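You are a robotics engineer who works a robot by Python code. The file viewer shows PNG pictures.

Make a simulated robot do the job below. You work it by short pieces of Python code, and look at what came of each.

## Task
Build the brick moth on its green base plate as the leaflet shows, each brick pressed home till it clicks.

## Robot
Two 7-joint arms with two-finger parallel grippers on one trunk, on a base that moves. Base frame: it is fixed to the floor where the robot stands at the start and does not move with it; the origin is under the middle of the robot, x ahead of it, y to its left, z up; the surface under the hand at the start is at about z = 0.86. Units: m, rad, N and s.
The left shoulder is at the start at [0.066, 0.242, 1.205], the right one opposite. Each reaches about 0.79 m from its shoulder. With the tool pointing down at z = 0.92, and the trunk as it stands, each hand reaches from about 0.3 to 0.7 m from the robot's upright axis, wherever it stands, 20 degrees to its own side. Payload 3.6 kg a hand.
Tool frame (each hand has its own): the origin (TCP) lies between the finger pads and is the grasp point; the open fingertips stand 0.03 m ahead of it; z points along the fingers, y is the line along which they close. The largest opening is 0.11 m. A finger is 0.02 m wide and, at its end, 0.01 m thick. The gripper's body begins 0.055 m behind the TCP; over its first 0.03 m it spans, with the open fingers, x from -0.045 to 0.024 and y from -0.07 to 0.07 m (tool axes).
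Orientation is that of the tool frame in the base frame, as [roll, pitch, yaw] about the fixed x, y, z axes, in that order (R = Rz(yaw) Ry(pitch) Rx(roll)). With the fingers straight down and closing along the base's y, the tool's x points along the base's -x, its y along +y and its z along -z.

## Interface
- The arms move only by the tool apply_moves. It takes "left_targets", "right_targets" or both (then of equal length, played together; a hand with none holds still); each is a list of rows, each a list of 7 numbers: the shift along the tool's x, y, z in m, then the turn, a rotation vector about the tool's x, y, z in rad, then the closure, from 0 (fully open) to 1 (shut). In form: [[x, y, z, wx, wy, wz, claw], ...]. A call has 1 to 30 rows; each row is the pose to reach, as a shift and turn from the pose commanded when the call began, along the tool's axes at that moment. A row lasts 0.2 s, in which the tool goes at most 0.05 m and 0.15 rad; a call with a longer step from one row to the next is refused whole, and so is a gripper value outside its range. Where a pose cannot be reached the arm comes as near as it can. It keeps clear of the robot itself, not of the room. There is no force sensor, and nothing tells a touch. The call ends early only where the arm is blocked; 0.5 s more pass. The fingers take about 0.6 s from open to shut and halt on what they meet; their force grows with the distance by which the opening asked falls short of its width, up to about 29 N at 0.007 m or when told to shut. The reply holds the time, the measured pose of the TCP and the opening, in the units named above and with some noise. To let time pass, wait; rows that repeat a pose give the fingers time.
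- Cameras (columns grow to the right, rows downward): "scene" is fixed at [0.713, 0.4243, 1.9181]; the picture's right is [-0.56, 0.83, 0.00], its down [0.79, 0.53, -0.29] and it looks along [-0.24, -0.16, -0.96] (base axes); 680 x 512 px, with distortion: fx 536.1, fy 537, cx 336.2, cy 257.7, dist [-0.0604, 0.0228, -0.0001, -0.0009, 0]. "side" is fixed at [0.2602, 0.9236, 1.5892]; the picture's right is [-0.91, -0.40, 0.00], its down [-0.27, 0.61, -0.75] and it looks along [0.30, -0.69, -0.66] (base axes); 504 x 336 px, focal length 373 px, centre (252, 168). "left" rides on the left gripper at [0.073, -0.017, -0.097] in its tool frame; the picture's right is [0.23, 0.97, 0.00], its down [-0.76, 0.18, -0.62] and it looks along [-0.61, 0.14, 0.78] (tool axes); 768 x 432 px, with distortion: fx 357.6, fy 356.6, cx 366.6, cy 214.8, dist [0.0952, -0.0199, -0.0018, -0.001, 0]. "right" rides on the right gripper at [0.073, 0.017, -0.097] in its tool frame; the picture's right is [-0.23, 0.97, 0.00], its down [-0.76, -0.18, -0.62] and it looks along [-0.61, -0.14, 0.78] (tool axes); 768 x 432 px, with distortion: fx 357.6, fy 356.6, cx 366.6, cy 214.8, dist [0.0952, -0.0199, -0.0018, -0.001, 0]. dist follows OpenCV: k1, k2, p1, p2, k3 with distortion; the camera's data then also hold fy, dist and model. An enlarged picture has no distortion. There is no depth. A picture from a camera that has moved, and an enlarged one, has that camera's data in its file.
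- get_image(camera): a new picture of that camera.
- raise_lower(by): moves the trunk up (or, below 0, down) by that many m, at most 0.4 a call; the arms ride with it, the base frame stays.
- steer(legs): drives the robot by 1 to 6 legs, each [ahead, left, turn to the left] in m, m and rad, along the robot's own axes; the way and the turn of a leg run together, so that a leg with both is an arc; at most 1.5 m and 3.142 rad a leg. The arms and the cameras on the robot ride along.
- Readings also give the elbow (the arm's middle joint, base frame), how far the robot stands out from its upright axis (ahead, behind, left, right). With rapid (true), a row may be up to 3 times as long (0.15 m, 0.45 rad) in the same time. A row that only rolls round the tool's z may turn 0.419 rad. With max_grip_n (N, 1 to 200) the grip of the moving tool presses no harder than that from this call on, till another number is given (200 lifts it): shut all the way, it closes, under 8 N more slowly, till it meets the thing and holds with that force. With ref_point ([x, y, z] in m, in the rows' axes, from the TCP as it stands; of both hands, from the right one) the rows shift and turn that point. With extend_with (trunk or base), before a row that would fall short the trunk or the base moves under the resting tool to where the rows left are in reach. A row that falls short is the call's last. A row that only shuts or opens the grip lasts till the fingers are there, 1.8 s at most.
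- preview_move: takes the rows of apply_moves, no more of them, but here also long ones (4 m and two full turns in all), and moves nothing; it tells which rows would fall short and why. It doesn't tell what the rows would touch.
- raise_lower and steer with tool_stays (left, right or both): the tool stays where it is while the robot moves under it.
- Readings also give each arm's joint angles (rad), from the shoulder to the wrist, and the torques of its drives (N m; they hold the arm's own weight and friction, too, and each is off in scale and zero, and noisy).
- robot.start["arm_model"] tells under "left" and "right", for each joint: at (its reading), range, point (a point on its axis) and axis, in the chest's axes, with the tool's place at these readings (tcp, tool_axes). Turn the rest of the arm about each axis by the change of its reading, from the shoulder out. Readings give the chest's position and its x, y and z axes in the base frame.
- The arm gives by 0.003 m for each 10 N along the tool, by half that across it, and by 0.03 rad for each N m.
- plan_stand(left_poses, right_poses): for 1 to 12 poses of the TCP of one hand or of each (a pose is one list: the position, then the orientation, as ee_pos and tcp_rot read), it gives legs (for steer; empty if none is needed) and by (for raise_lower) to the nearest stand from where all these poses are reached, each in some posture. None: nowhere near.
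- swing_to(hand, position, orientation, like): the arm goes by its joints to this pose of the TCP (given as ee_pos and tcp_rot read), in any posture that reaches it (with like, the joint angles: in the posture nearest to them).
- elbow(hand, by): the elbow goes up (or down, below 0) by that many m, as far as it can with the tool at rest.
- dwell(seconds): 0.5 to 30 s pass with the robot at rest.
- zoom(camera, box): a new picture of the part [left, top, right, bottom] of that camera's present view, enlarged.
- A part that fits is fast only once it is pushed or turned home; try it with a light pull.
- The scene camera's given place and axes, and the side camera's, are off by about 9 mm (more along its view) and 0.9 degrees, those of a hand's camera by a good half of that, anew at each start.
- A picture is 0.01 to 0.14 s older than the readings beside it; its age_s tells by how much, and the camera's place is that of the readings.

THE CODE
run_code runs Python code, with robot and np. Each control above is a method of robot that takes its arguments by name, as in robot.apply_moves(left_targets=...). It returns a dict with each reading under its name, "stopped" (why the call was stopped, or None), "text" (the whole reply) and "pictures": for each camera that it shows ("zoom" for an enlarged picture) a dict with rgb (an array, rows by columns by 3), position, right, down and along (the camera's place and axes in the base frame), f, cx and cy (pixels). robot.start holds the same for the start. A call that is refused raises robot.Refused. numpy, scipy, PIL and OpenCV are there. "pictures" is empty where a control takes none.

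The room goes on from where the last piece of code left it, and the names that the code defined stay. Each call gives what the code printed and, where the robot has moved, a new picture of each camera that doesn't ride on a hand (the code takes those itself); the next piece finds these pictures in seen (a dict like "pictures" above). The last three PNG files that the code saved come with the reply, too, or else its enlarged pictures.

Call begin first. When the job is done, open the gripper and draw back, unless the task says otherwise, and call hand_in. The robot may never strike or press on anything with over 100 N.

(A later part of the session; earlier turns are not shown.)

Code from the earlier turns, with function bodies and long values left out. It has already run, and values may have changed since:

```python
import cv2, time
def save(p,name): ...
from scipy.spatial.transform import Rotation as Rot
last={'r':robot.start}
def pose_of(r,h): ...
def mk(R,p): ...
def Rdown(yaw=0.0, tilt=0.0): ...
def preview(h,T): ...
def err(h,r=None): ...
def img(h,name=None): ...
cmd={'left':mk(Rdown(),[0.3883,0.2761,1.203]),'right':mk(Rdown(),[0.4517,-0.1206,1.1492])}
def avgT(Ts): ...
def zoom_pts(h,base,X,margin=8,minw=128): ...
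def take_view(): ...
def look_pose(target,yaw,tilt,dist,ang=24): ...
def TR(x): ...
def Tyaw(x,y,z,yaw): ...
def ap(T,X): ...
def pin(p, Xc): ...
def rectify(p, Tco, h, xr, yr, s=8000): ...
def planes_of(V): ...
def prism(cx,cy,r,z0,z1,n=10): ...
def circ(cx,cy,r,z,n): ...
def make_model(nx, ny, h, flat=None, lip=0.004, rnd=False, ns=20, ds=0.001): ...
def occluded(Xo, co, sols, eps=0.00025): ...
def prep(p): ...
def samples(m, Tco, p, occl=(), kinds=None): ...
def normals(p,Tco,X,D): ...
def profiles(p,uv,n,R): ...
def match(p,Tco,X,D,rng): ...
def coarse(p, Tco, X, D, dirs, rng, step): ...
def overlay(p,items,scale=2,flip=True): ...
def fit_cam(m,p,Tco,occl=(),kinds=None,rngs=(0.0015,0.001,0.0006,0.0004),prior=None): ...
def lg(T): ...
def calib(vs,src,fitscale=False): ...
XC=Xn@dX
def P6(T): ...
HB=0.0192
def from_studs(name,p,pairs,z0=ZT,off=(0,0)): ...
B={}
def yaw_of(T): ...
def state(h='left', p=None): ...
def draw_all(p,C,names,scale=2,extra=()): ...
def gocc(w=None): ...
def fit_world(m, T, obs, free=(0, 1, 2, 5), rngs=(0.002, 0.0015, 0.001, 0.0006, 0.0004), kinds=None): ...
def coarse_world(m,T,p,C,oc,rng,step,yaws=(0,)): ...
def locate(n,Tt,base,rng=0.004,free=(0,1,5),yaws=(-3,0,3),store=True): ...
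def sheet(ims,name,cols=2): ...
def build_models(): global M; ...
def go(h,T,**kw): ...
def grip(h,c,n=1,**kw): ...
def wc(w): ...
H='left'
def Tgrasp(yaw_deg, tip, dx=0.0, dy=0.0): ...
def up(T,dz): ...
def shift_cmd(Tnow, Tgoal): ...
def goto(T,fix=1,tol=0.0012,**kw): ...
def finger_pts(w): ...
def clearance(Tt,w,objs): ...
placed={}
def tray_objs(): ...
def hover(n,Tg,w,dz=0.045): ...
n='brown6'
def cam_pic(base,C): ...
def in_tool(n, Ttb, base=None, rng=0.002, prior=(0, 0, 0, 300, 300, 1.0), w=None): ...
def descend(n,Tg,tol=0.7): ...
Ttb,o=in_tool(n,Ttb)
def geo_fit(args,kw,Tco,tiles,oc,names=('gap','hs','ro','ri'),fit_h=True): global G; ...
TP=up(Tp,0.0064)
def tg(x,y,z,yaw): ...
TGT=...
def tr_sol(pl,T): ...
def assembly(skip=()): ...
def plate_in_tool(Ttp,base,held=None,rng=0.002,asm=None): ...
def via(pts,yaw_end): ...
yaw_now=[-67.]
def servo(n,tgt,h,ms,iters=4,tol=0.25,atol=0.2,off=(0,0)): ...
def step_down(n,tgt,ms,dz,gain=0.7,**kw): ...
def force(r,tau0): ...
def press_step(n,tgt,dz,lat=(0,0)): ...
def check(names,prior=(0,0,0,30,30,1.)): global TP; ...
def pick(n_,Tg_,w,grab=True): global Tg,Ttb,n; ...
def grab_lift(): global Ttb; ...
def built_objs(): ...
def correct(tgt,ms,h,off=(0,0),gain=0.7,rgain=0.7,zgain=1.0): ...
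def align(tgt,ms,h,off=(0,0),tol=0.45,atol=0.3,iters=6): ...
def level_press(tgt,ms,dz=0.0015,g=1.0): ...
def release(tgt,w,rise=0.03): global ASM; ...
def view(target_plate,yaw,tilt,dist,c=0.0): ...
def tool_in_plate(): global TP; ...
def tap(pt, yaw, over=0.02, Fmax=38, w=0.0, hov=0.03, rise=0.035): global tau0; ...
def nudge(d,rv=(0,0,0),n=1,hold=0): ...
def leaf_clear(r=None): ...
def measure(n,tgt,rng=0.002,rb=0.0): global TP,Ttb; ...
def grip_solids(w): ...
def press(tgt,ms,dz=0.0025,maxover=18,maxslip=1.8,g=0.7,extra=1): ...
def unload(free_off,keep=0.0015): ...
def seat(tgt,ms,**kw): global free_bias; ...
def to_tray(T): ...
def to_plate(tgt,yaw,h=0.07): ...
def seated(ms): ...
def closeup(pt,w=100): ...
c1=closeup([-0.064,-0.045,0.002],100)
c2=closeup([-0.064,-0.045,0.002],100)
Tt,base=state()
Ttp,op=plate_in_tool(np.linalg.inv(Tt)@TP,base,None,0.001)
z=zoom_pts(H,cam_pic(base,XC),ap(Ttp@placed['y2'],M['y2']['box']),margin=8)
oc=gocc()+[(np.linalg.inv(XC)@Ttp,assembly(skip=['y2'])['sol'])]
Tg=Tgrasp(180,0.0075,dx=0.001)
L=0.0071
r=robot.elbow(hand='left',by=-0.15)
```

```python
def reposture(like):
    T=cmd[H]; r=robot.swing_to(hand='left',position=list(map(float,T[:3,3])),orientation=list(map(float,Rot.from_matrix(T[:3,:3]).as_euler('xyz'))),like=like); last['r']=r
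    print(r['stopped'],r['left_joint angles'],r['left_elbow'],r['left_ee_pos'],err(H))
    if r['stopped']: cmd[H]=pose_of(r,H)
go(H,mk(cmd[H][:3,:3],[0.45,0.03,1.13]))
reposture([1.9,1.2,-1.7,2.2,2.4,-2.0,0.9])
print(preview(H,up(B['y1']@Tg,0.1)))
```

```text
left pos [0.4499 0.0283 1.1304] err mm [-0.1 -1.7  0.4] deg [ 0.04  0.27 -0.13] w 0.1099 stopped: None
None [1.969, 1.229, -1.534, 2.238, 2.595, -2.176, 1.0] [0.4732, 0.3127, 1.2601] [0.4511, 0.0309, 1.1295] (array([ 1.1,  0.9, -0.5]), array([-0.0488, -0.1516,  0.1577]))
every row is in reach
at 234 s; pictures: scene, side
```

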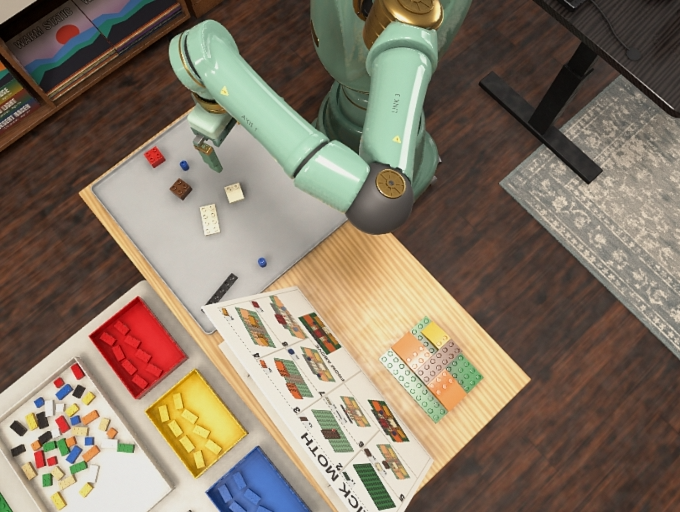

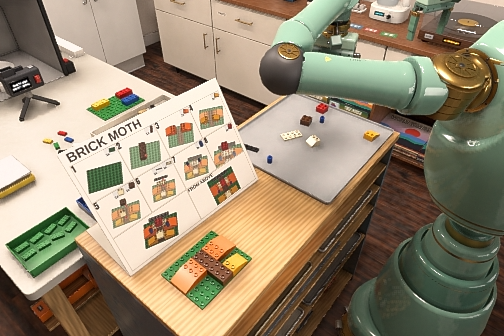

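```python
r=go(H,up(B['y1']@Tg,0.1)); yaw_now[0]=-111; print(r['left_joint angles'])
sheet(pick('y1',Tg,0.052),'a.png')
```

```text
left pos [ 0.3129 -0.1205  1.0006] err mm [-2.2 -0.4 -0.4] deg [ 0.12 -0.01  0.03] w 0.1099 stopped: None
[1.606, 0.56, -1.606, 2.185, 2.07, -1.88, 1.014]
clear {'y1': np.float64(10.2)}
at [ 0.3154 -0.1223  0.9453] err [ 0.31 -2.23 -0.75  0.03  0.02 -0.11]
y1 [ 0.3146 -0.1194  0.8635] 69.26 inl 0.91 419 moved [1.5 0.7 0.  0.  0.  0. ]
at [ 0.3148 -0.1183  0.9063] err [-0.14  0.17  1.31  0.09  0.02 -0.15]
y1 [ 0.3148 -0.119   0.8635] 69.2 inl 0.85 419 moved [ 0.5 -0.1  0.   0.   0.  -0.1]
 tool vs wanted [-0.39 -0.29 -5.31  0.05  0.08  0.09]
at [ 0.3149 -0.1174  0.9022] err [-0.33  0.61  1.24  0.04  0.04 -0.09]
y1 [ 0.3147 -0.1191  0.8635] 69.03 inl 0.71 419 moved [-0.2  0.1  0.   0.   0.  -0.2]
 tool vs wanted [ 0.6  -0.42 -1.24  0.06  0.02 -0.08]
at [ 0.3153 -0.1178  0.9018] err [0.23 0.3  0.75 0.03 0.04 0.09]
y1 [ 0.3146 -0.1191  0.8635] 69.04 inl 0.7 419 moved [-0.1  0.   0.   0.   0.   0. ]
 tool vs wanted [ 0.43  0.15 -0.75  0.05  0.02 -0.08]
before [ 0.01  0.19  0.22 -0.04  0.04  0.06] 0.86
width 0.0306 None
lifted [-0.07 -0.03  0.36 -0.05  0.16 -0.07] 0.72 0.0306
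lifted [-0.08 -0.06  0.36 -0.01  0.29 -0.04] 0.8 0.0306
at 243 s; pictures: scene, side, a.png
```

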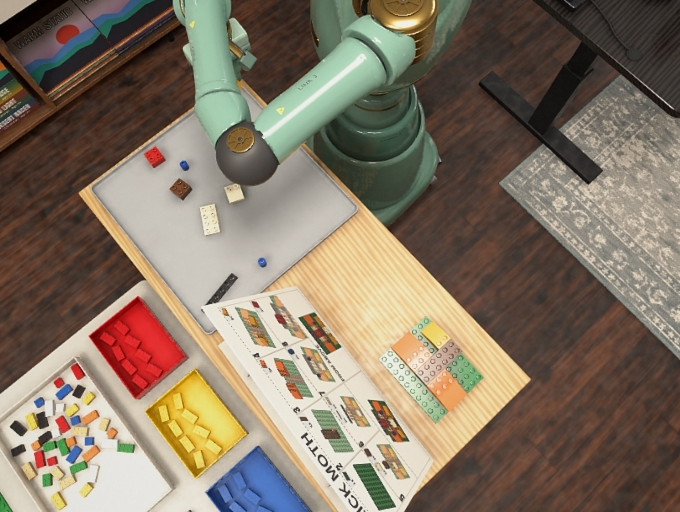

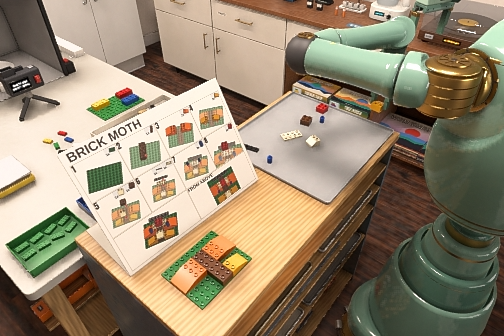

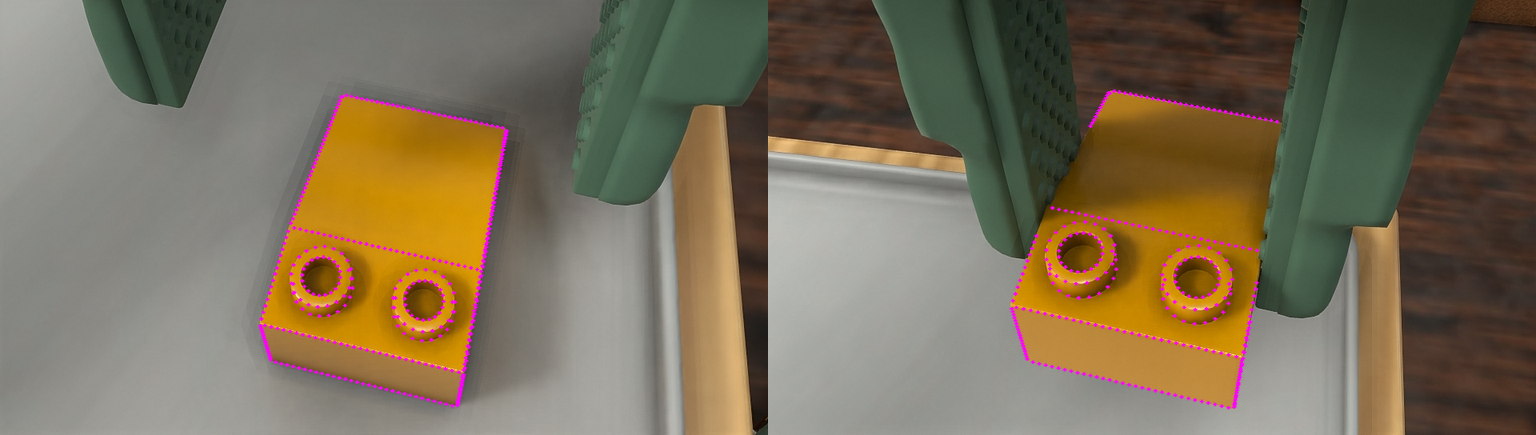

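```python
def press(tgt,ms,dz=0.0025,maxover=18,maxslip=1.5,g=0.7,extra=1):
    z0=ms['z0']; s0=lg(Tg@Ttb)[2]; e0=lg(ms['E'])[2]
    while True:
        ms=level_press(tgt,ms,dz,g); e=lg(ms['E']); over=e[2]-(cmd[H][2,3]-z0)*1000; slip=lg(Tg@Ttb)[2]-s0
        if over>maxover or slip>maxslip or last['r']['stopped'] or np.abs(e[:2]).max()>1.0: break
        if e[2]<0.5 or e0-e[2]>2.9:
            if extra==0: break
            extra-=1
    return ms
def seated(ms):
    e=lg(ms['E']); return e[2]<4.15 and np.abs(e[:2]).max()<0.45
tgt=TGT['yL']
print('finger clearance at home',clearance(TP@tgt@np.linalg.inv(Ttb),0.037,built_objs()))
to_plate(tgt,75); print(leaf_clear())
ms=measure(n,tgt,0.005)
ms=align(tgt,ms,0.028,off=(-0.002,0),tol=0.8,atol=0.4,iters=3)
ms=align(tgt,ms,0.011,off=(-0.0016,0),tol=0.8,atol=0.4,iters=2)
ms=align(tgt,ms,0.0068,off=(-0.0003,0))
ms=seat(tgt,ms)
if seated(ms): ms=press(tgt,ms,maxover=13)
sheet(ms['op']['ims']+[ms['ob']['z']['rgb'][::-1,::-1]],'a.png')
```

```text
finger clearance at home {'brown6': np.float64(13.0), 'or1': np.float64(2.9), 'plate': np.float64(3.0)}
joints [1.719, 2.201, -1.77, 1.311, 2.108, -1.679, 1.641] elbow [0.2452, 0.4927, 1.2117] w 0.0306
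{'fore': 238, 'wrist': 194, 'cam': 200, 'body': 155}
vs target [ 0.02  0.05 70.84  0.04 -0.01 -0.09] | hand [ 0.08  0.05  0.46  0.04  0.18 -0.05] inl 0.88 0.88 | plate [0.5568 0.5178] -15.06
vs target [-2.25 -0.35 27.61  0.02 -0.19 -0.22] | hand [ 0.24  0.05  0.66  0.03  0.08 -0.06] inl 0.86 0.90 | plate [0.557  0.5176] -15.04
vs target [-1.91 -0.36 11.82  0.32  0.23  0.34] | hand [ 0.13  0.05  0.44  0.1   0.09 -0.06] inl 0.81 0.91 | plate [0.5559 0.5182] -15.07
vs target [-0.18  0.38  7.66 -0.04 -0.21 -0.26] | hand [ 0.4   0.13  0.96  0.1   0.06 -0.16] inl 0.73 0.90 | plate [0.5569 0.5177] -15.11
vs target [-0.39 -0.15  5.28 -0.04 -0.14 -0.3 ] | hand [ 0.3   0.14  0.82  0.09  0.12 -0.22] inl 0.71 0.90 | plate [0.5575 0.518 ] -15.09
    over -1.2 F [ 2.2  0.9 -2.3]
vs target [-0.41  0.17  4.82 -0.04 -0.17 -0.31] | hand [ 0.34  0.16  0.89  0.09  0.1  -0.22] inl 0.73 0.91 | plate [0.5575 0.5179] -15.09
    over -0.4 F [ 0.8  0.2 -2. ]
vs target [-0.11  0.08  3.51 -0.02 -0.05 -0.25] | hand [ 0.25  0.13  0.74  0.09  0.15 -0.26] inl 0.70 0.90 | plate [0.5568 0.5181] -15.06
    over -0.6 F [ 4.   1.5 -3.7]
vs target [-0.13  0.06  3.26  0.05  0.11 -0.2 ] | hand [ 0.21  0.12  0.7   0.09  0.18 -0.25] inl 0.69 0.91 | plate [0.5569 0.5178] -15.13
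    over 0.4 F [ 5.8  2.6 -2.7]
vs target [-0.14  0.06  3.23  0.05  0.11 -0.21] | hand [ 0.21  0.12  0.69  0.09  0.19 -0.25] inl 0.69 0.90 | plate [0.5569 0.5177] -15.13
    over 1.6 F [ 4.   2.5 -0.3]
vs target [-0.13  0.07  3.19  0.07  0.12 -0.2 ] | hand [ 0.21  0.13  0.69  0.1   0.18 -0.25] inl 0.70 0.91 | plate [0.5569 0.5178] -15.14
    over 2.7 F [4.3 3.  3.5]
vs target [-0.11  0.06  2.87  0.07  0.21 -0.2 ] | hand [ 0.24  0.13  0.73  0.1   0.17 -0.25] inl 0.71 0.90 | plate [0.5561 0.5176] -15.08
    over 4.9 F [4.2 3.1 3.9]
vs target [-0.07  0.03  0.18 -0.03 -0.03 -0.09] | hand [ 0.3   0.08  0.83  0.03  0.13 -0.12] inl 0.67 0.90 | plate [0.5561 0.5168] -15.18
    over 4.7 F [2.2 0.5 9.2]
vs target [-0.01  0.01  0.16 -0.13  0.02 -0.08] | hand [ 0.35  0.07  0.91 -0.01  0.1  -0.11] inl 0.66 0.90 | plate [0.5568 0.5166] -15.24
    over 7.2 F [4.  2.5 9. ]
at 258 s; pictures: scene, side, a.png
```

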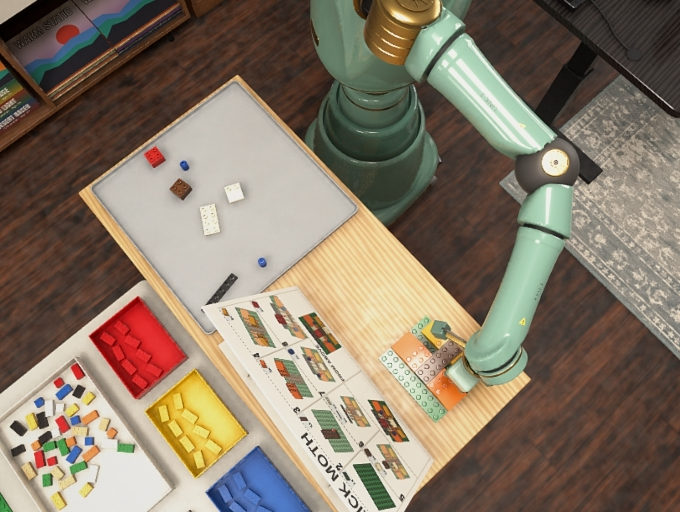

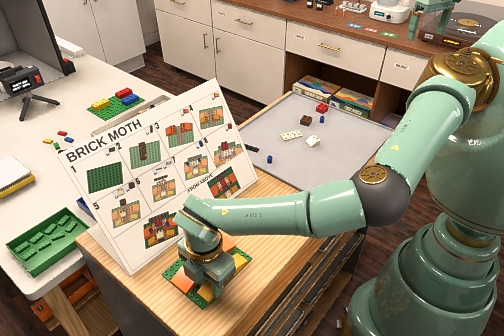

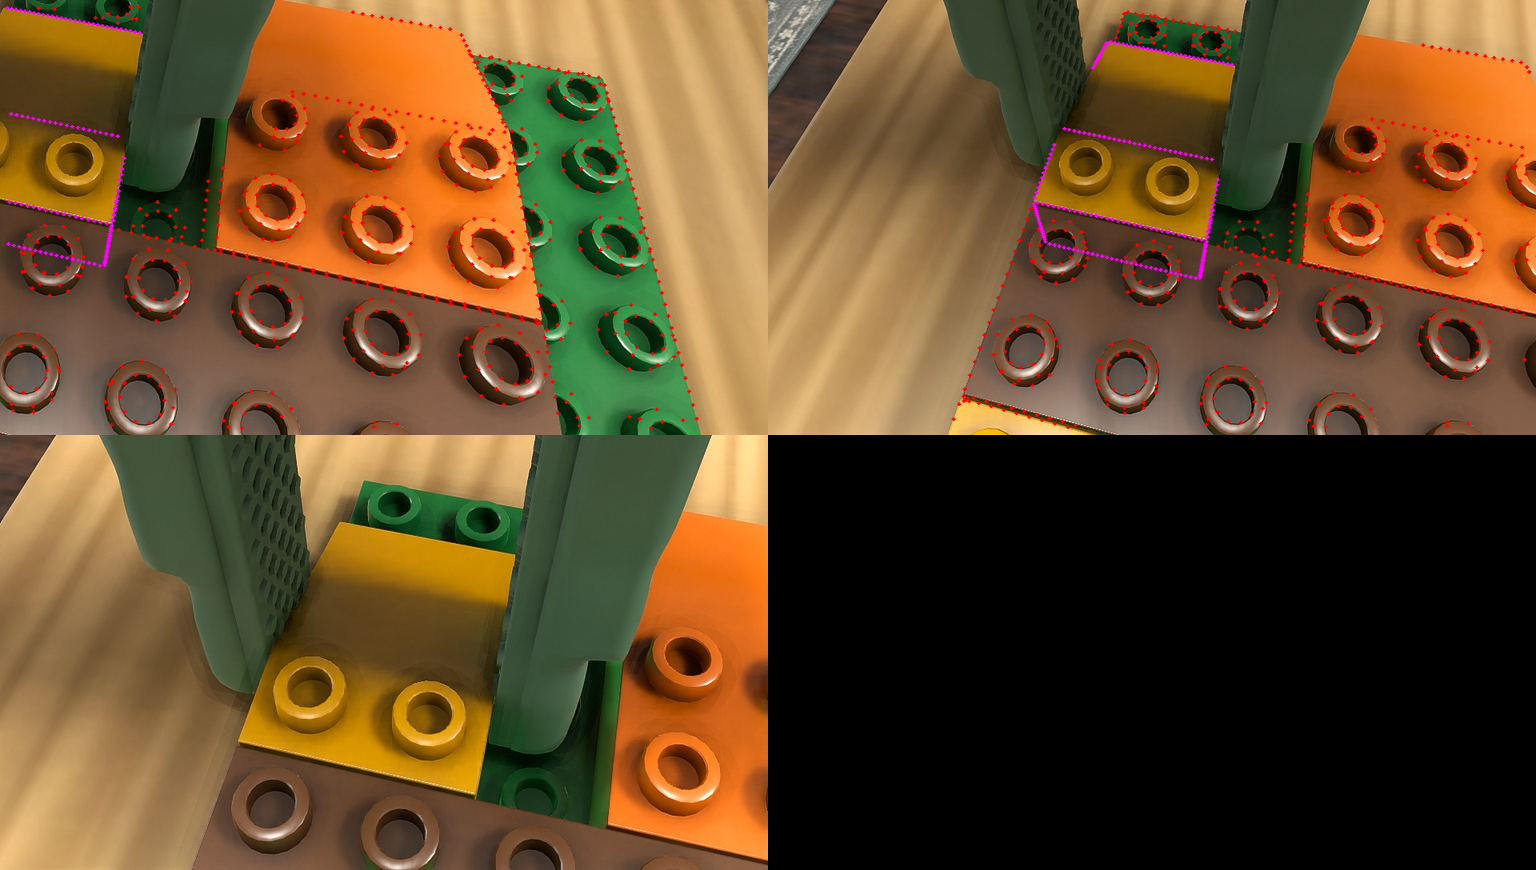

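```python
def in_tool(n,Ttb,base=None,rng=0.002,prior=(0,0,0,300,300,1.),w=None,occ=()):
    m=M[n]; base=img(H) if base is None else base
    z=zoom_pts(H,cam_pic(base,XC),ap(Ttb,m['box']),margin=8+rng*1200); oc=gocc(w)+list(occ)
    if rng>0: Ttb=coarse_world(m,Ttb,z,XC,oc,rng,max(0.0002,rng/12))
    pr=np.array(prior,float)
    if m['rnd']: pr[5]=1000
    Tco,o=fit_cam(m,z,np.linalg.inv(XC)@Ttb,oc,prior=pr,rngs=(0.0012,0.001,0.0007,0.0005,0.0004,0.0003))
    o['inl']=float(np.mean((np.abs(o['r'])<0.15)*(o['w']>0.3))); o['z']=z; o['Tco']=Tco
    o['im']=overlay(z,[(Tco,o['X'],(255,0,255))],scale=1)
    return XC@Tco,o
def measure(n,tgt,rng=0.002,rb=0.0):
    global TP,Ttb
    Tt,base=state()
    Ttp,op=plate_in_tool(np.linalg.inv(Tt)@TP,base,(n,Ttb),rng)
    sols=[tr_sol(s,T) for k,T in placed.items() for s in M[k]['sol']]
    Ttb,ob=in_tool(n,Ttb,base,rng=rb,prior=(0,0,0,60,60,1.) if M[n]['nx']*M[n]['ny']>4 else (0,0,0,150,150,1.),occ=[(np.linalg.inv(XC)@Ttp,sols)])
    TP=Tt@Ttp
    E=np.linalg.inv(tgt)@np.linalg.inv(Ttp)@Ttb
    print('vs target',lg(E).round(2),'| hand',lg(Tg@Ttb).round(2),'inl %.2f %.2f'%(ob['inl'],op['inl']),'| plate',TP[:2,3],round(yaw_of(TP),2))
    return dict(Tt=Tt,E=E,ob=ob,op=op,base=base)
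ms=level_press(tgt,ms,0.003,0.7)
release(tgt,0.037,0.055)
go(H,mk(Rdown(np.radians(25)),[0.50,0.55,0.985]),verbose=False)
view([-0.055,0.035,0.01],0,30,0.19)
ims=check([n]); save(cv2.resize(ims[0],None,fx=2,fy=2,interpolation=cv2.INTER_CUBIC),'a.png'); print(last['r']['left_joint angles'],last['r']['left_elbow'])
```

```text
vs target [-0.04  0.01  0.12 -0.14  0.04 -0.08] | hand [ 0.32  0.06  0.87 -0.02  0.1  -0.11] inl 0.86 0.90 | plate [0.5568 0.5166] -15.24
    over 10.2 F [ 4.3  4.3 12.5]
unloaded F [0.8 1.7 5.5]
width 0.0364 None
plate [0.5574 0.5175 0.8667] [  0.    -0.05 -15.23] inl 0.75
  y1 height only 0.07 inl 0.81 | free [-0.15  0.29 -0.15  0.09  0.05  0.05] inl 0.87
[1.712, 2.559, -1.944, 1.532, 2.192, -0.93, -0.541] [0.1353, 0.4908, 1.2046]
at 266 s; pictures: scene, side, a.png
```

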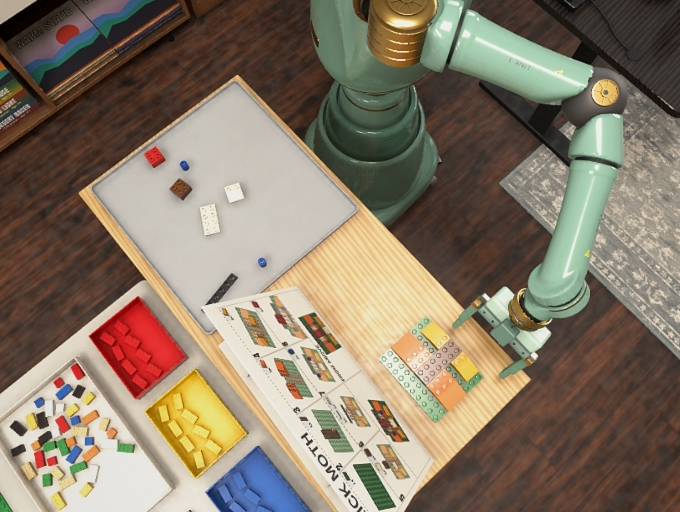

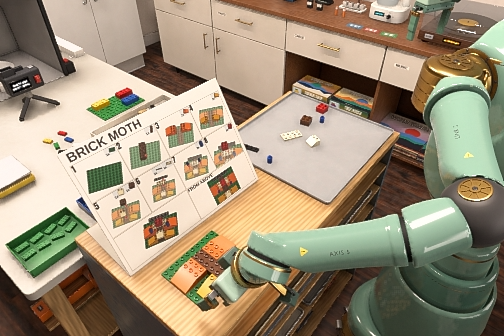

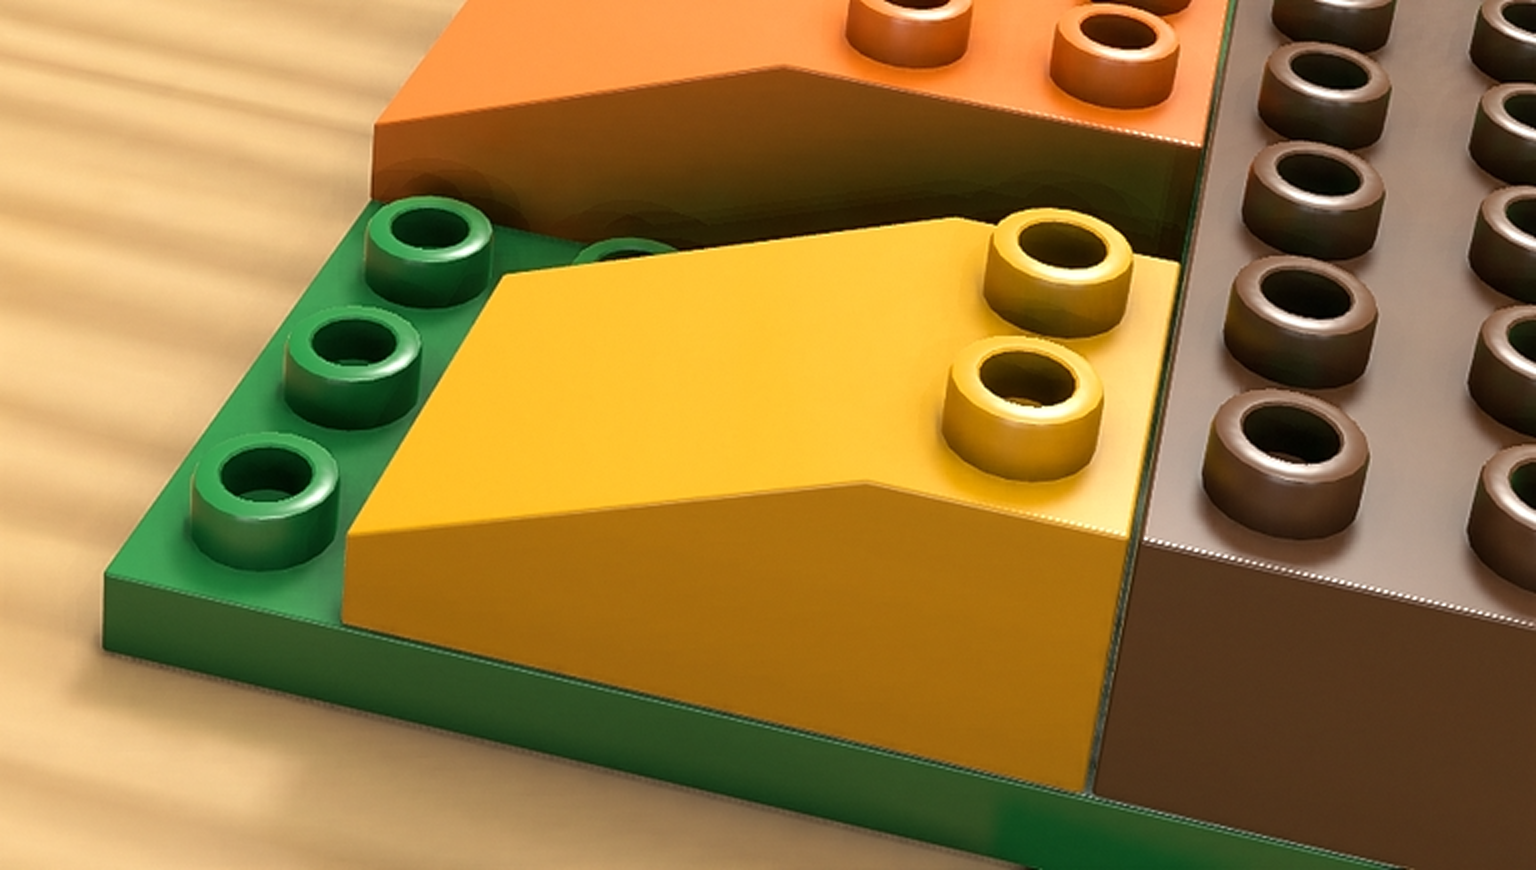

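```python
def via(pts,yaw_end):
    y0=np.degrees(np.arctan2(-cmd[H][1,0],-cmd[H][0,0])); y0+=360*np.round((yaw_now[0]-y0)/360)
    for i,pt in enumerate(pts):
        y=y0+(yaw_end-y0)*(i+1)/len(pts); r=go(H,mk(Rdown(np.radians(y)),pt),verbose=False); yaw_now[0]=y
        if r['left_joint angles'][0]<0.6: print('posture!',pt,r['left_joint angles'],r['left_elbow'])
    print('joints',r['left_joint angles'],'elbow',r['left_elbow'],'w',r['left_gripper_width'])
r=go(H,mk(Rdown(np.radians(-15)),[0.50,0.53,0.99]),verbose=False); yaw_now[0]=-15; print(r['left_joint angles'],r['left_elbow'])
Tg=Tgrasp(0,0.0075,dx=0.0015); to_tray(B['white_s']@Tg)
sheet(pick('white_s',Tg,0.052),'a.png')
```

```text
[1.148, 2.253, -1.682, 1.562, 2.3, -1.25, -0.012] [0.2469, 0.4782, 1.3109]
joints [1.129, 1.054, -1.031, 2.107, 2.122, -2.173, 0.225] elbow [0.4779, 0.2768, 1.1479] w 0.1099
clear {'white_s': np.float64(10.2), 'white_p': np.float64(8.5)}
at [ 0.4777 -0.0109  0.9458] err [ 1.15 -0.09 -0.23  0.09  0.3   0.35]
white_s [ 0.4763 -0.0084  0.8635] -126.79 inl 0.86 362 moved [-0.2 -1.6  0.   0.   0.   0. ]
at [ 0.4753 -0.009   0.9058] err [-0.14  0.61  0.84 -0.1  -0.01 -0.14]
white_s [ 0.4761 -0.0091  0.8635] -126.59 inl 0.76 361 moved [0.6 0.2 0.  0.  0.  0.2]
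 tool vs wanted [ 1.03 -0.72 -4.84 -0.06 -0.07  0.35]
at [ 0.4742 -0.01    0.9006] err [-1.04  0.25 -0.4  -0.16 -0.05  0.15]
white_s [ 0.4754 -0.008   0.8635] -126.72 inl 0.97 361 moved [-0.4 -1.2  0.   0.   0.  -0.1]
 tool vs wanted [-0.83  0.24  0.4  -0.13 -0.1  -0.28]
at [ 0.4753 -0.0113  0.9021] err [ 0.81 -2.09  1.09  0.32 -0.06 -0.06]
white_s [ 0.4759 -0.0092  0.8635] -126.68 inl 0.92 361 moved [0.7 1.1 0.  0.  0.  0. ]
 tool vs wanted [-0.53  0.82 -1.09  0.14  0.29  0.1 ]
before [-0.75 -0.78 -0.35  0.13 -0.3   0.07] 0.91
width 0.0305 None
lifted [-0.01  0.06 -0.25  0.13 -0.31  0.01] 0.87 0.0305
lifted [-0.01  0.05 -0.25  0.14 -0.32 -0.  ] 0.9 0.0305
at 279 s; pictures: scene, side, a.png
```

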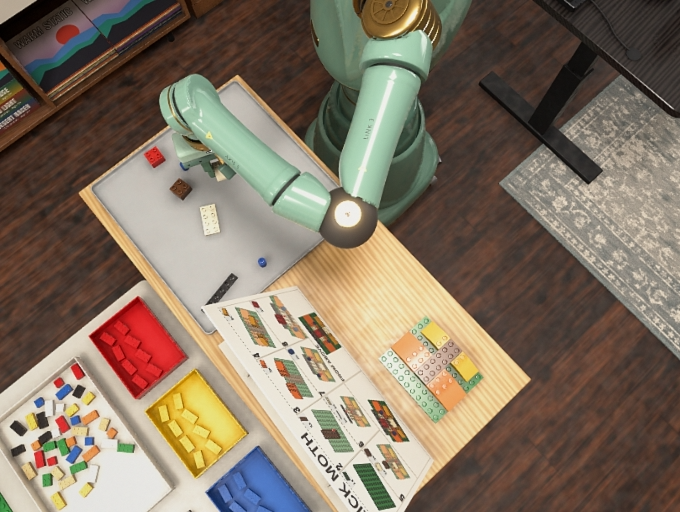

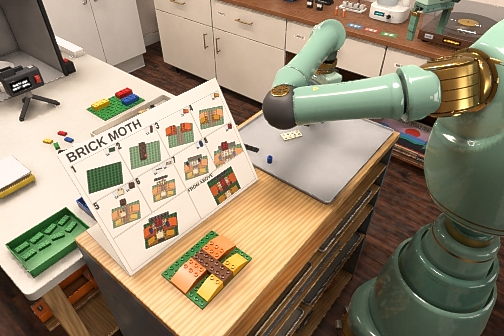

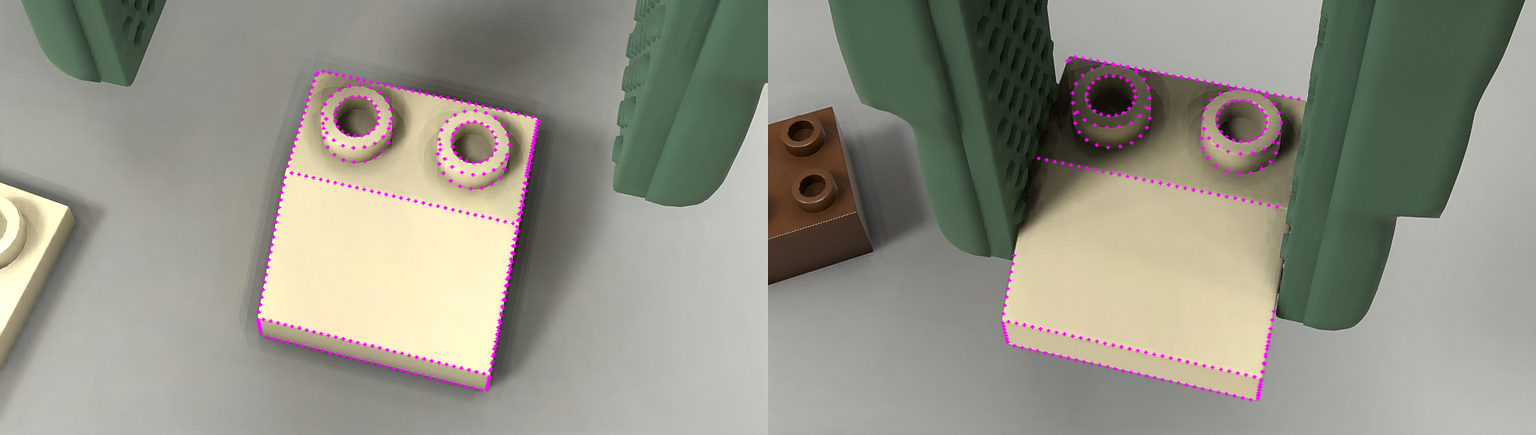

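```python
tgt=TGT['white_s']
print('finger clearance at home',clearance(TP@tgt@np.linalg.inv(Ttb),0.042,built_objs()))
to_plate(tgt,-15,h=0.055)
ms=measure(n,tgt,0.005)
ms=align(tgt,ms,0.016,tol=0.8,atol=0.4,iters=3)
ms=align(tgt,ms,0.0068)
ms=seat(tgt,ms)
if seated(ms): ms=press(tgt,ms,dz=0.002,maxover=12,extra=2)
sheet(ms['op']['ims']+[ms['ob']['z']['rgb'][::-1,::-1]],'a.png')
```

```text
finger clearance at home {'brown6': np.float64(7.6), 'y2': np.float64(3.7), 'y1': np.float64(3.5)}
joints [1.251, 2.215, -1.712, 1.517, 2.25, -1.299, 0.024] elbow [0.2524, 0.484, 1.289] w 0.0305
vs target [ 0.64 -0.31 55.22  0.17 -0.59  0.18] | hand [-0.1  -0.01 -0.13  0.14 -0.33  0.07] inl 0.85 0.81 | plate [0.5566 0.5176] -15.22
vs target [ 0.01  1.45 16.91  0.08  0.11  0.13] | hand [-0.1  -0.01 -0.12  0.15 -0.35  0.06] inl 0.85 0.83 | plate [0.5559 0.5181] -15.3
vs target [-0.37  0.48 16.44  0.07  0.05  0.19] | hand [-0.11 -0.02 -0.1   0.15 -0.37  0.09] inl 0.87 0.85 | plate [0.5566 0.5175] -15.33
vs target [-0.32 -0.58  6.61  0.04  0.08 -0.29] | hand [-0.1  -0.01 -0.11  0.15 -0.38  0.07] inl 0.86 0.84 | plate [0.5562 0.5183] -15.26
vs target [-0.03 -0.5   6.18  0.04  0.07 -0.29] | hand [-0.1  -0.01 -0.11  0.15 -0.4   0.07] inl 0.86 0.84 | plate [0.5562 0.5183] -15.26
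vs target [ 0.3  -0.39  6.79  0.05  0.08  0.2 ] | hand [-0.1  -0.01 -0.11  0.16 -0.41  0.08] inl 0.85 0.84 | plate [0.5561 0.5176] -15.23
vs target [ 0.51 -0.3   6.48  0.05  0.08  0.22] | hand [-0.11 -0.02 -0.09  0.16 -0.43  0.09] inl 0.87 0.85 | plate [0.5562 0.5176] -15.18
    over 0.9 F [-0.7 -0.4  0.9]
vs target [ 0.24 -0.98  4.83  0.02  0.05  0.23] | hand [-0.09 -0.01 -0.11  0.16 -0.44  0.08] inl 0.85 0.85 | plate [0.5557 0.5175] -15.26
    over 0.4 F [0.3 0.8 0.2]
vs target [ 0.1  -0.04  3.45  0.06  0.02  0.12] | hand [-0.08 -0.   -0.15  0.16 -0.44  0.07] inl 0.84 0.85 | plate [0.5555 0.5171] -15.09
    over 0.3 F [0.2 0.9 0.3]
vs target [ 0.1  -0.02  3.24  0.09  0.06  0.1 ] | hand [-0.07 -0.   -0.17  0.17 -0.44  0.07] inl 0.84 0.85 | plate [0.5555 0.5171] -15.09
    over 1.2 F [-1.5 -0.   4. ]
vs target [ 0.1  -0.03  3.18  0.09  0.07  0.11] | hand [-0.07  0.   -0.17  0.17 -0.45  0.07] inl 0.84 0.85 | plate [0.5555 0.5171] -15.09
    over 2.4 F [-2.3  0.1  7.5]
vs target [ 0.07 -0.03  2.96  0.14  0.04  0.11] | hand [-0.08 -0.   -0.15  0.17 -0.45  0.07] inl 0.85 0.85 | plate [0.5559 0.5184] -15.13
    over 4.2 F [-2.2  0.3  7.9]
vs target [ 0.08 -0.03  2.56  0.21 -0.02  0.14] | hand [-0.08 -0.01 -0.15  0.17 -0.45  0.08] inl 0.84 0.85 | plate [0.5559 0.5185] -15.14
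    over 5.8 F [-2.9  0.7 11.6]
vs target [ 0.11 -0.02  0.01 -0.18 -0.17  0.1 ] | hand [-0.06  0.01 -0.14  0.18 -0.46  0.07] inl 0.84 0.86 | plate [0.5569 0.5177] -15.14
    over 5.2 F [-2.6  0.1 12.5]
vs target [ 0.11 -0.03  0.01 -0.2  -0.19  0.11] | hand [-0.06 -0.01 -0.12  0.18 -0.48  0.08] inl 0.85 0.87 | plate [0.5569 0.5177] -15.14
    over 7.2 F [-2.5 -0.9 13.9]
vs target [ 0.1  -0.01 -0.05  0.17 -0.11  0.1 ] | hand [-0.09 -0.02 -0.09  0.18 -0.49  0.1 ] inl 0.84 0.87 | plate [0.5561 0.5174] -15.22
    over 9.2 F [-2.  -0.6 15. ]
at 293 s; pictures: scene, side, a.png
```

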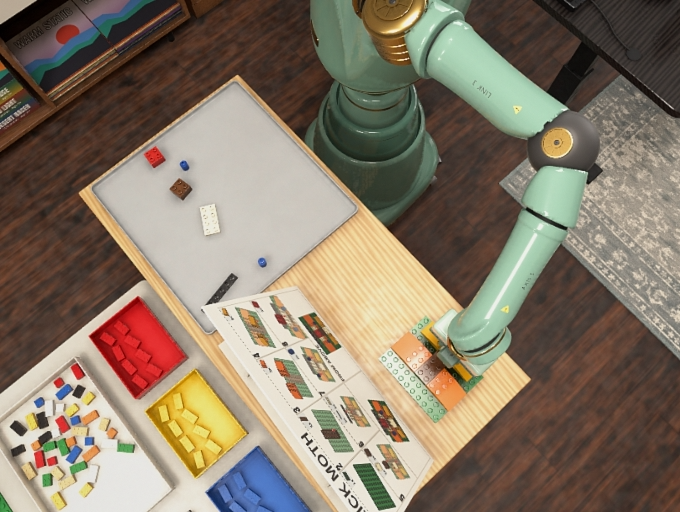

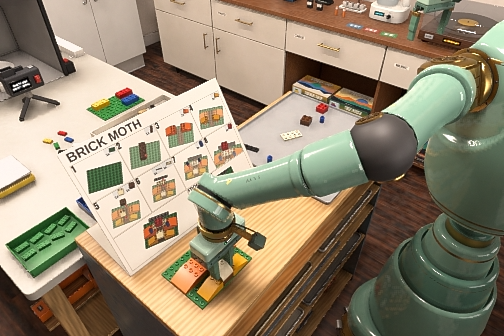

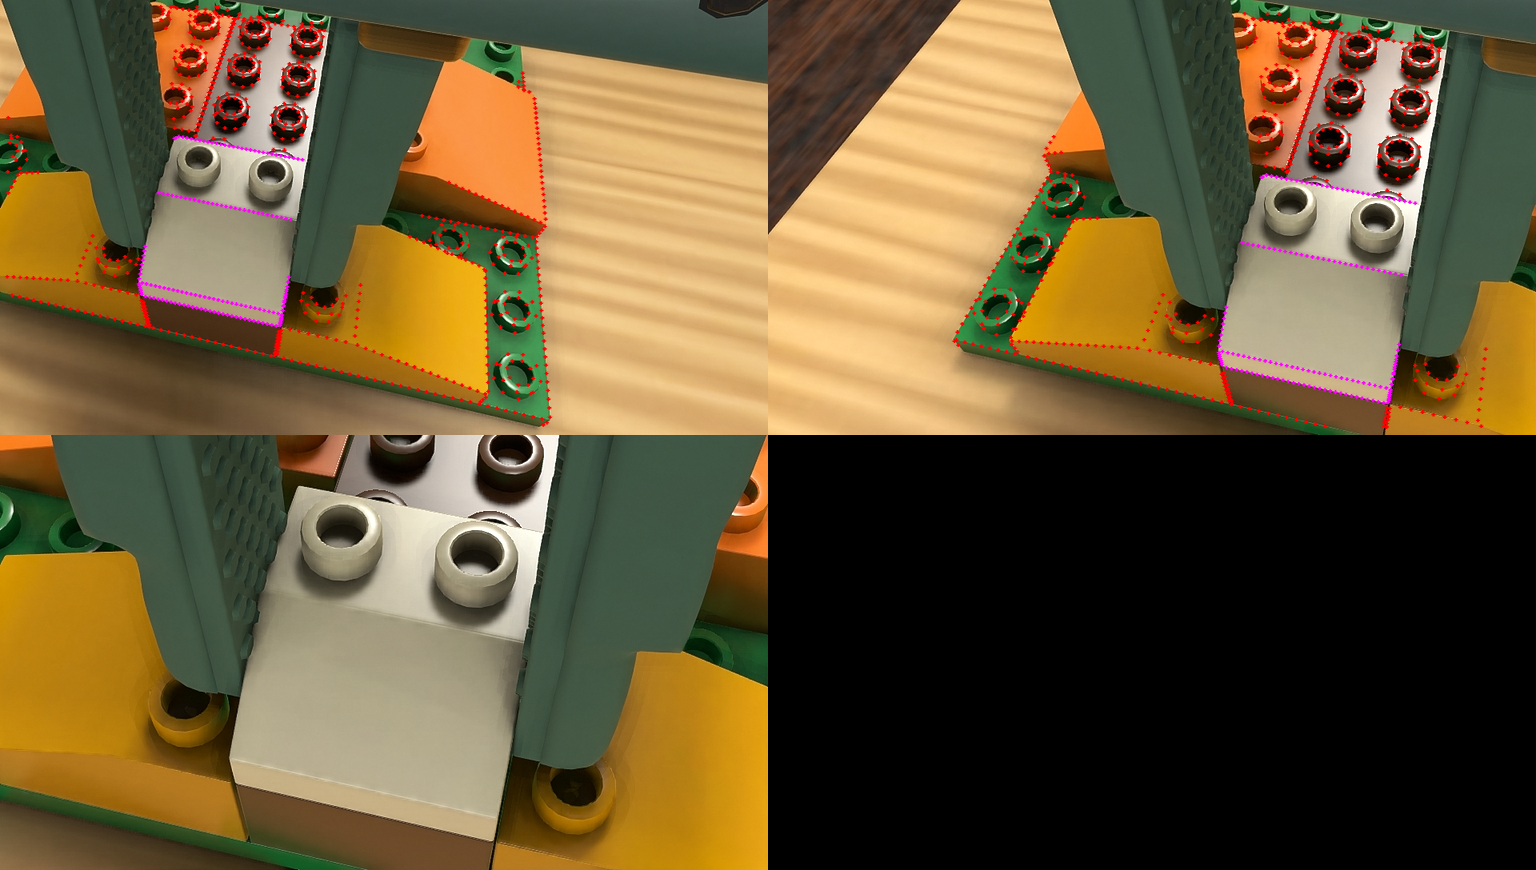

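```python
release(tgt,0.044,0.05)
Tg=Tgrasp(0,0.0075); to_tray(B['brown2']@Tg)
sheet(pick('brown2',Tg,0.052),'a.png')
```

```text
unloaded F [ 1.6  0.5 -2.6]
width 0.0445 None
joints [1.15, 0.674, -0.894, 1.653, 2.108, -2.449, 2.377] elbow [0.4778, 0.1627, 1.1085] w 0.0445
clear {'brown2': np.float64(10.2), 'white_p': np.float64(14.1)}
at [ 0.5304 -0.1099  0.9457] err [-1.06 -0.73 -0.29 -0.09 -0.33 -0.1 ]
brown2 [ 0.5303 -0.1096  0.8635] -2.82 inl 0.9 455 moved [-1.  -0.5  0.   0.   0.   0.2]
at [ 0.5301 -0.1095  0.9061] err [-0.26  0.11  1.15  0.3   0.04 -0.35]
brown2 [ 0.529  -0.1094  0.8635] -2.55 inl 0.81 454 moved [-1.3  0.2  0.   0.   0.   0.3]
 tool vs wanted [-1.06 -0.1  -5.15 -0.29  0.06  0.63]
at [ 0.5296 -0.1092  0.9   ] err [ 0.56  0.16 -1.02 -0.22 -0.    0.17]
brown2 [ 0.5301 -0.1095  0.8635] -2.42 inl 0.78 453 moved [ 1.  -0.   0.   0.   0.   0.1]
 tool vs wanted [ 0.47  0.23  1.02  0.22 -0.01 -0.04]
at [ 0.5311 -0.1089  0.9004] err [ 1.09  0.57 -0.56  0.15  0.33  0.04]
brown2 [ 0.5303 -0.1095  0.8635] -2.51 inl 0.76 453 moved [ 0.2  0.   0.   0.   0.  -0.1]
 tool vs wanted [-0.87  0.61  0.56 -0.13  0.34 -0.13]
before [-0.2  -0.57 -0.2  -0.13 -0.33 -0.2 ] 0.68
width 0.0302 None
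lifted [-0.2   0.03 -0.3  -0.12 -0.38  0.29] 0.78 0.0302
lifted [-0.2   0.03 -0.26 -0.11 -0.44  0.25] 0.79 0.0302
at 309 s; pictures: scene, side, a.png
```

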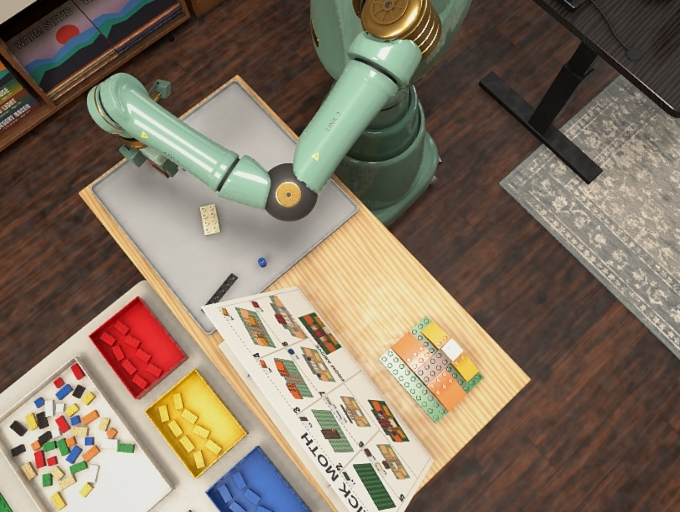

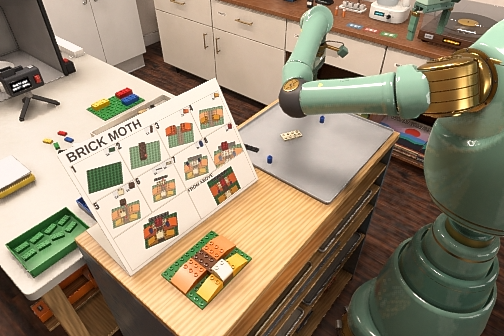

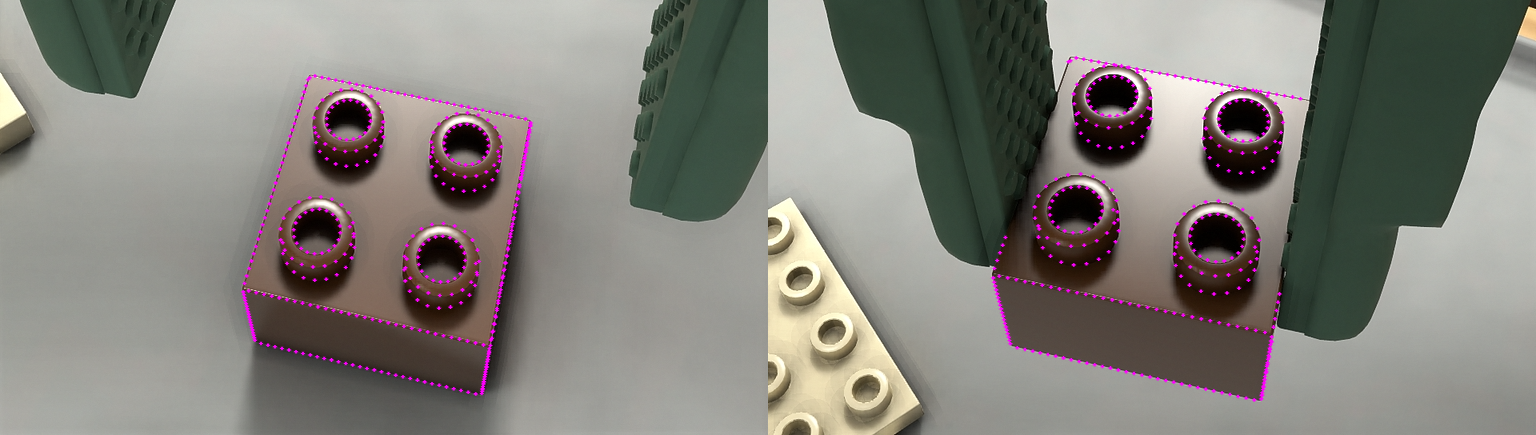

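```python
tgt=TGT['brown2']
print('finger clearance at home',clearance(TP@tgt@np.linalg.inv(Ttb),0.042,built_objs()))
to_plate(tgt,-15,h=0.075); print(leaf_clear())
ms=measure(n,tgt,0.005)
ms=align(tgt,ms,0.028,off=(0.002,0),tol=0.8,atol=0.4,iters=3); print(leaf_clear())
ms=align(tgt,ms,0.011,off=(0.0016,0),tol=0.8,atol=0.4,iters=2)
ms=align(tgt,ms,0.0068,off=(0.0003,0))
ms=seat(tgt,ms)
if seated(ms): ms=press(tgt,ms,dz=0.002,maxover=12,extra=2)
sheet(ms['op']['ims']+[ms['ob']['z']['rgb'][::-1,::-1]],'a.png')
```

```text
finger clearance at home {'brown6': np.float64(6.2), 'or1': np.float64(6.4), 'or2': np.float64(6.2), 'plate': np.float64(3.6)}
joints [1.124, 1.936, -1.531, 1.216, 2.346, -1.415, 0.065] elbow [0.3346, 0.4582, 1.2705] w 0.0302
{'fore': 158, 'wrist': 114, 'cam': 175, 'body': 97}
vs target [ 0.73 -2.25 79.93 -0.07 -0.2  -0.2 ] | hand [-0.76 -0.09  0.34 -0.11 -0.42  0.11] inl 0.86 0.88 | plate [0.5562 0.5173] -15.2
vs target [ 1.16  1.32 24.02 -0.09 -0.24 -0.1 ] | hand [-0.49 -0.   -0.05 -0.08 -0.48  0.19] inl 0.83 0.89 | plate [0.5564 0.5182] -15.17
vs target [ 2.04  0.02 27.27 -0.   -0.32 -0.17] | hand [-0.54  0.    0.06 -0.06 -0.55  0.19] inl 0.85 0.90 | plate [0.5563 0.5171] -15.16
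{'fore': 131, 'wrist': 86, 'cam': 147, 'body': 69}
vs target [ 1.82  0.84 11.13 -0.07 -0.2   0.22] | hand [-0.76 -0.1   0.42 -0.08 -0.53  0.18] inl 0.87 0.89 | plate [0.5559 0.5178] -15.08
vs target [ 2.33  0.09 10.69 -0.12  0.3   0.07] | hand [-0.77 -0.12  0.45 -0.09 -0.52  0.21] inl 0.87 0.90 | plate [0.5567 0.5186] -15.09
vs target [-0.51  0.61  7.76 -0.13  0.22  0.07] | hand [-0.78 -0.12  0.44 -0.09 -0.5   0.2 ] inl 0.86 0.89 | plate [0.5566 0.5187] -15.12
vs target [ 0.35 -0.85  6.04  0.23 -0.07  0.07] | hand [-0.76 -0.11  0.4  -0.09 -0.48  0.21] inl 0.84 0.91 | plate [0.5563 0.5183] -15.1
vs target [-0.33 -0.    6.69  0.21 -0.05  0.11] | hand [-0.83 -0.14  0.5  -0.11 -0.46  0.25] inl 0.87 0.90 | plate [0.5556 0.5174] -15.13
vs target [ 0.94 -0.43  7.3  -0.25 -0.05  0.04] | hand [-0.82 -0.13  0.48 -0.11 -0.45  0.19] inl 0.87 0.90 | plate [0.5569 0.5187] -15.13
vs target [ 0.78 -0.4   7.52 -0.17 -0.06  0.05] | hand [-0.8  -0.12  0.43 -0.11 -0.44  0.19] inl 0.86 0.90 | plate [0.5569 0.5186] -15.13
vs target [-0.37 -0.22  5.91 -0.16 -0.02  0.11] | hand [-0.81 -0.12  0.43 -0.11 -0.43  0.21] inl 0.86 0.90 | plate [0.556  0.5178] -15.04
vs target [ 0.3  -0.22  5.49 -0.18 -0.01  0.07] | hand [-0.82 -0.13  0.45 -0.11 -0.42  0.2 ] inl 0.86 0.90 | plate [0.5571 0.5189] -15.01
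    over 0.8 F [ 0.7  0.5 -1.1]
vs target [-0.15 -0.07  3.88 -0.17  0.01  0.09] | hand [-0.84 -0.14  0.47 -0.12 -0.4   0.23] inl 0.86 0.90 | plate [0.5559 0.5182] -15.07
    over 0.4 F [ 0.8  0.2 -0.4]
vs target [-0.14 -0.08  3.84 -0.18  0.05  0.07] | hand [-0.83 -0.14  0.44 -0.13 -0.38  0.23] inl 0.86 0.90 | plate [0.556  0.5181] -15.0
    over 1.5 F [0.1 0.5 0.6]
vs target [-0.14 -0.07  3.46 -0.18  0.07  0.09] | hand [-0.83 -0.14  0.42 -0.13 -0.36  0.24] inl 0.85 0.90 | plate [0.5561 0.5181] -15.01
    over 2.4 F [0.6 0.9 2.4]
vs target [-0.14 -0.08  3.26 -0.26  0.07  0.09] | hand [-0.84 -0.16  0.45 -0.15 -0.35  0.23] inl 0.84 0.90 | plate [0.5554 0.5181] -15.05
    over 4.2 F [-1.  -0.3  6. ]
vs target [ 0.01 -0.02  1.39  0.13 -0.27  0.13] | hand [-0.7  -0.11  0.24 -0.15 -0.33  0.27] inl 0.84 0.89 | plate [0.5558 0.519 ] -15.06
    over 4.3 F [-1.   0.6  7.4]
vs target [-0.54 -0.11  0.88  0.1  -0.28  0.  ] | hand [-1.25 -0.19  0.98 -0.14 -0.32  0.13] inl 0.72 0.89 | plate [0.5561 0.5179] -15.03
    over 5.8 F [-1.5  0.3 11. ]
vs target [-0.23 -0.05  0.29 -0.05  0.22  0.16] | hand [-0.92 -0.13  0.55 -0.15 -0.3   0.23] inl 0.77 0.90 | plate [0.5565 0.5187] -15.11
    over 7.2 F [-0.5  0.9 14.1]
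vs target [-0.56 -0.1   0.7  -0.05  0.22  0.11] | hand [-1.26 -0.19  0.97 -0.14 -0.29  0.17] inl 0.69 0.91 | plate [0.5565 0.5187] -15.11
    over 9.6 F [ 0.7  2.1 15.8]
vs target [-0.5  -0.04  0.75  0.2  -0.16  0.16] | hand [-1.28 -0.16  1.15 -0.15 -0.27  0.15] inl 0.65 0.90 | plate [0.5562 0.518 ] -14.95
    over 11.6 F [-0.2  1.3 20.6]
vs target [-0.42 -0.05  0.69  0.07 -0.24  0.06] | hand [-1.23 -0.2   1.18 -0.16 -0.23  0.08] inl 0.66 0.89 | plate [0.5562 0.5185] -15.06
    over 13.6 F [-3.4 -0.  28.3]
at 329 s; pictures: scene, side, a.png
```

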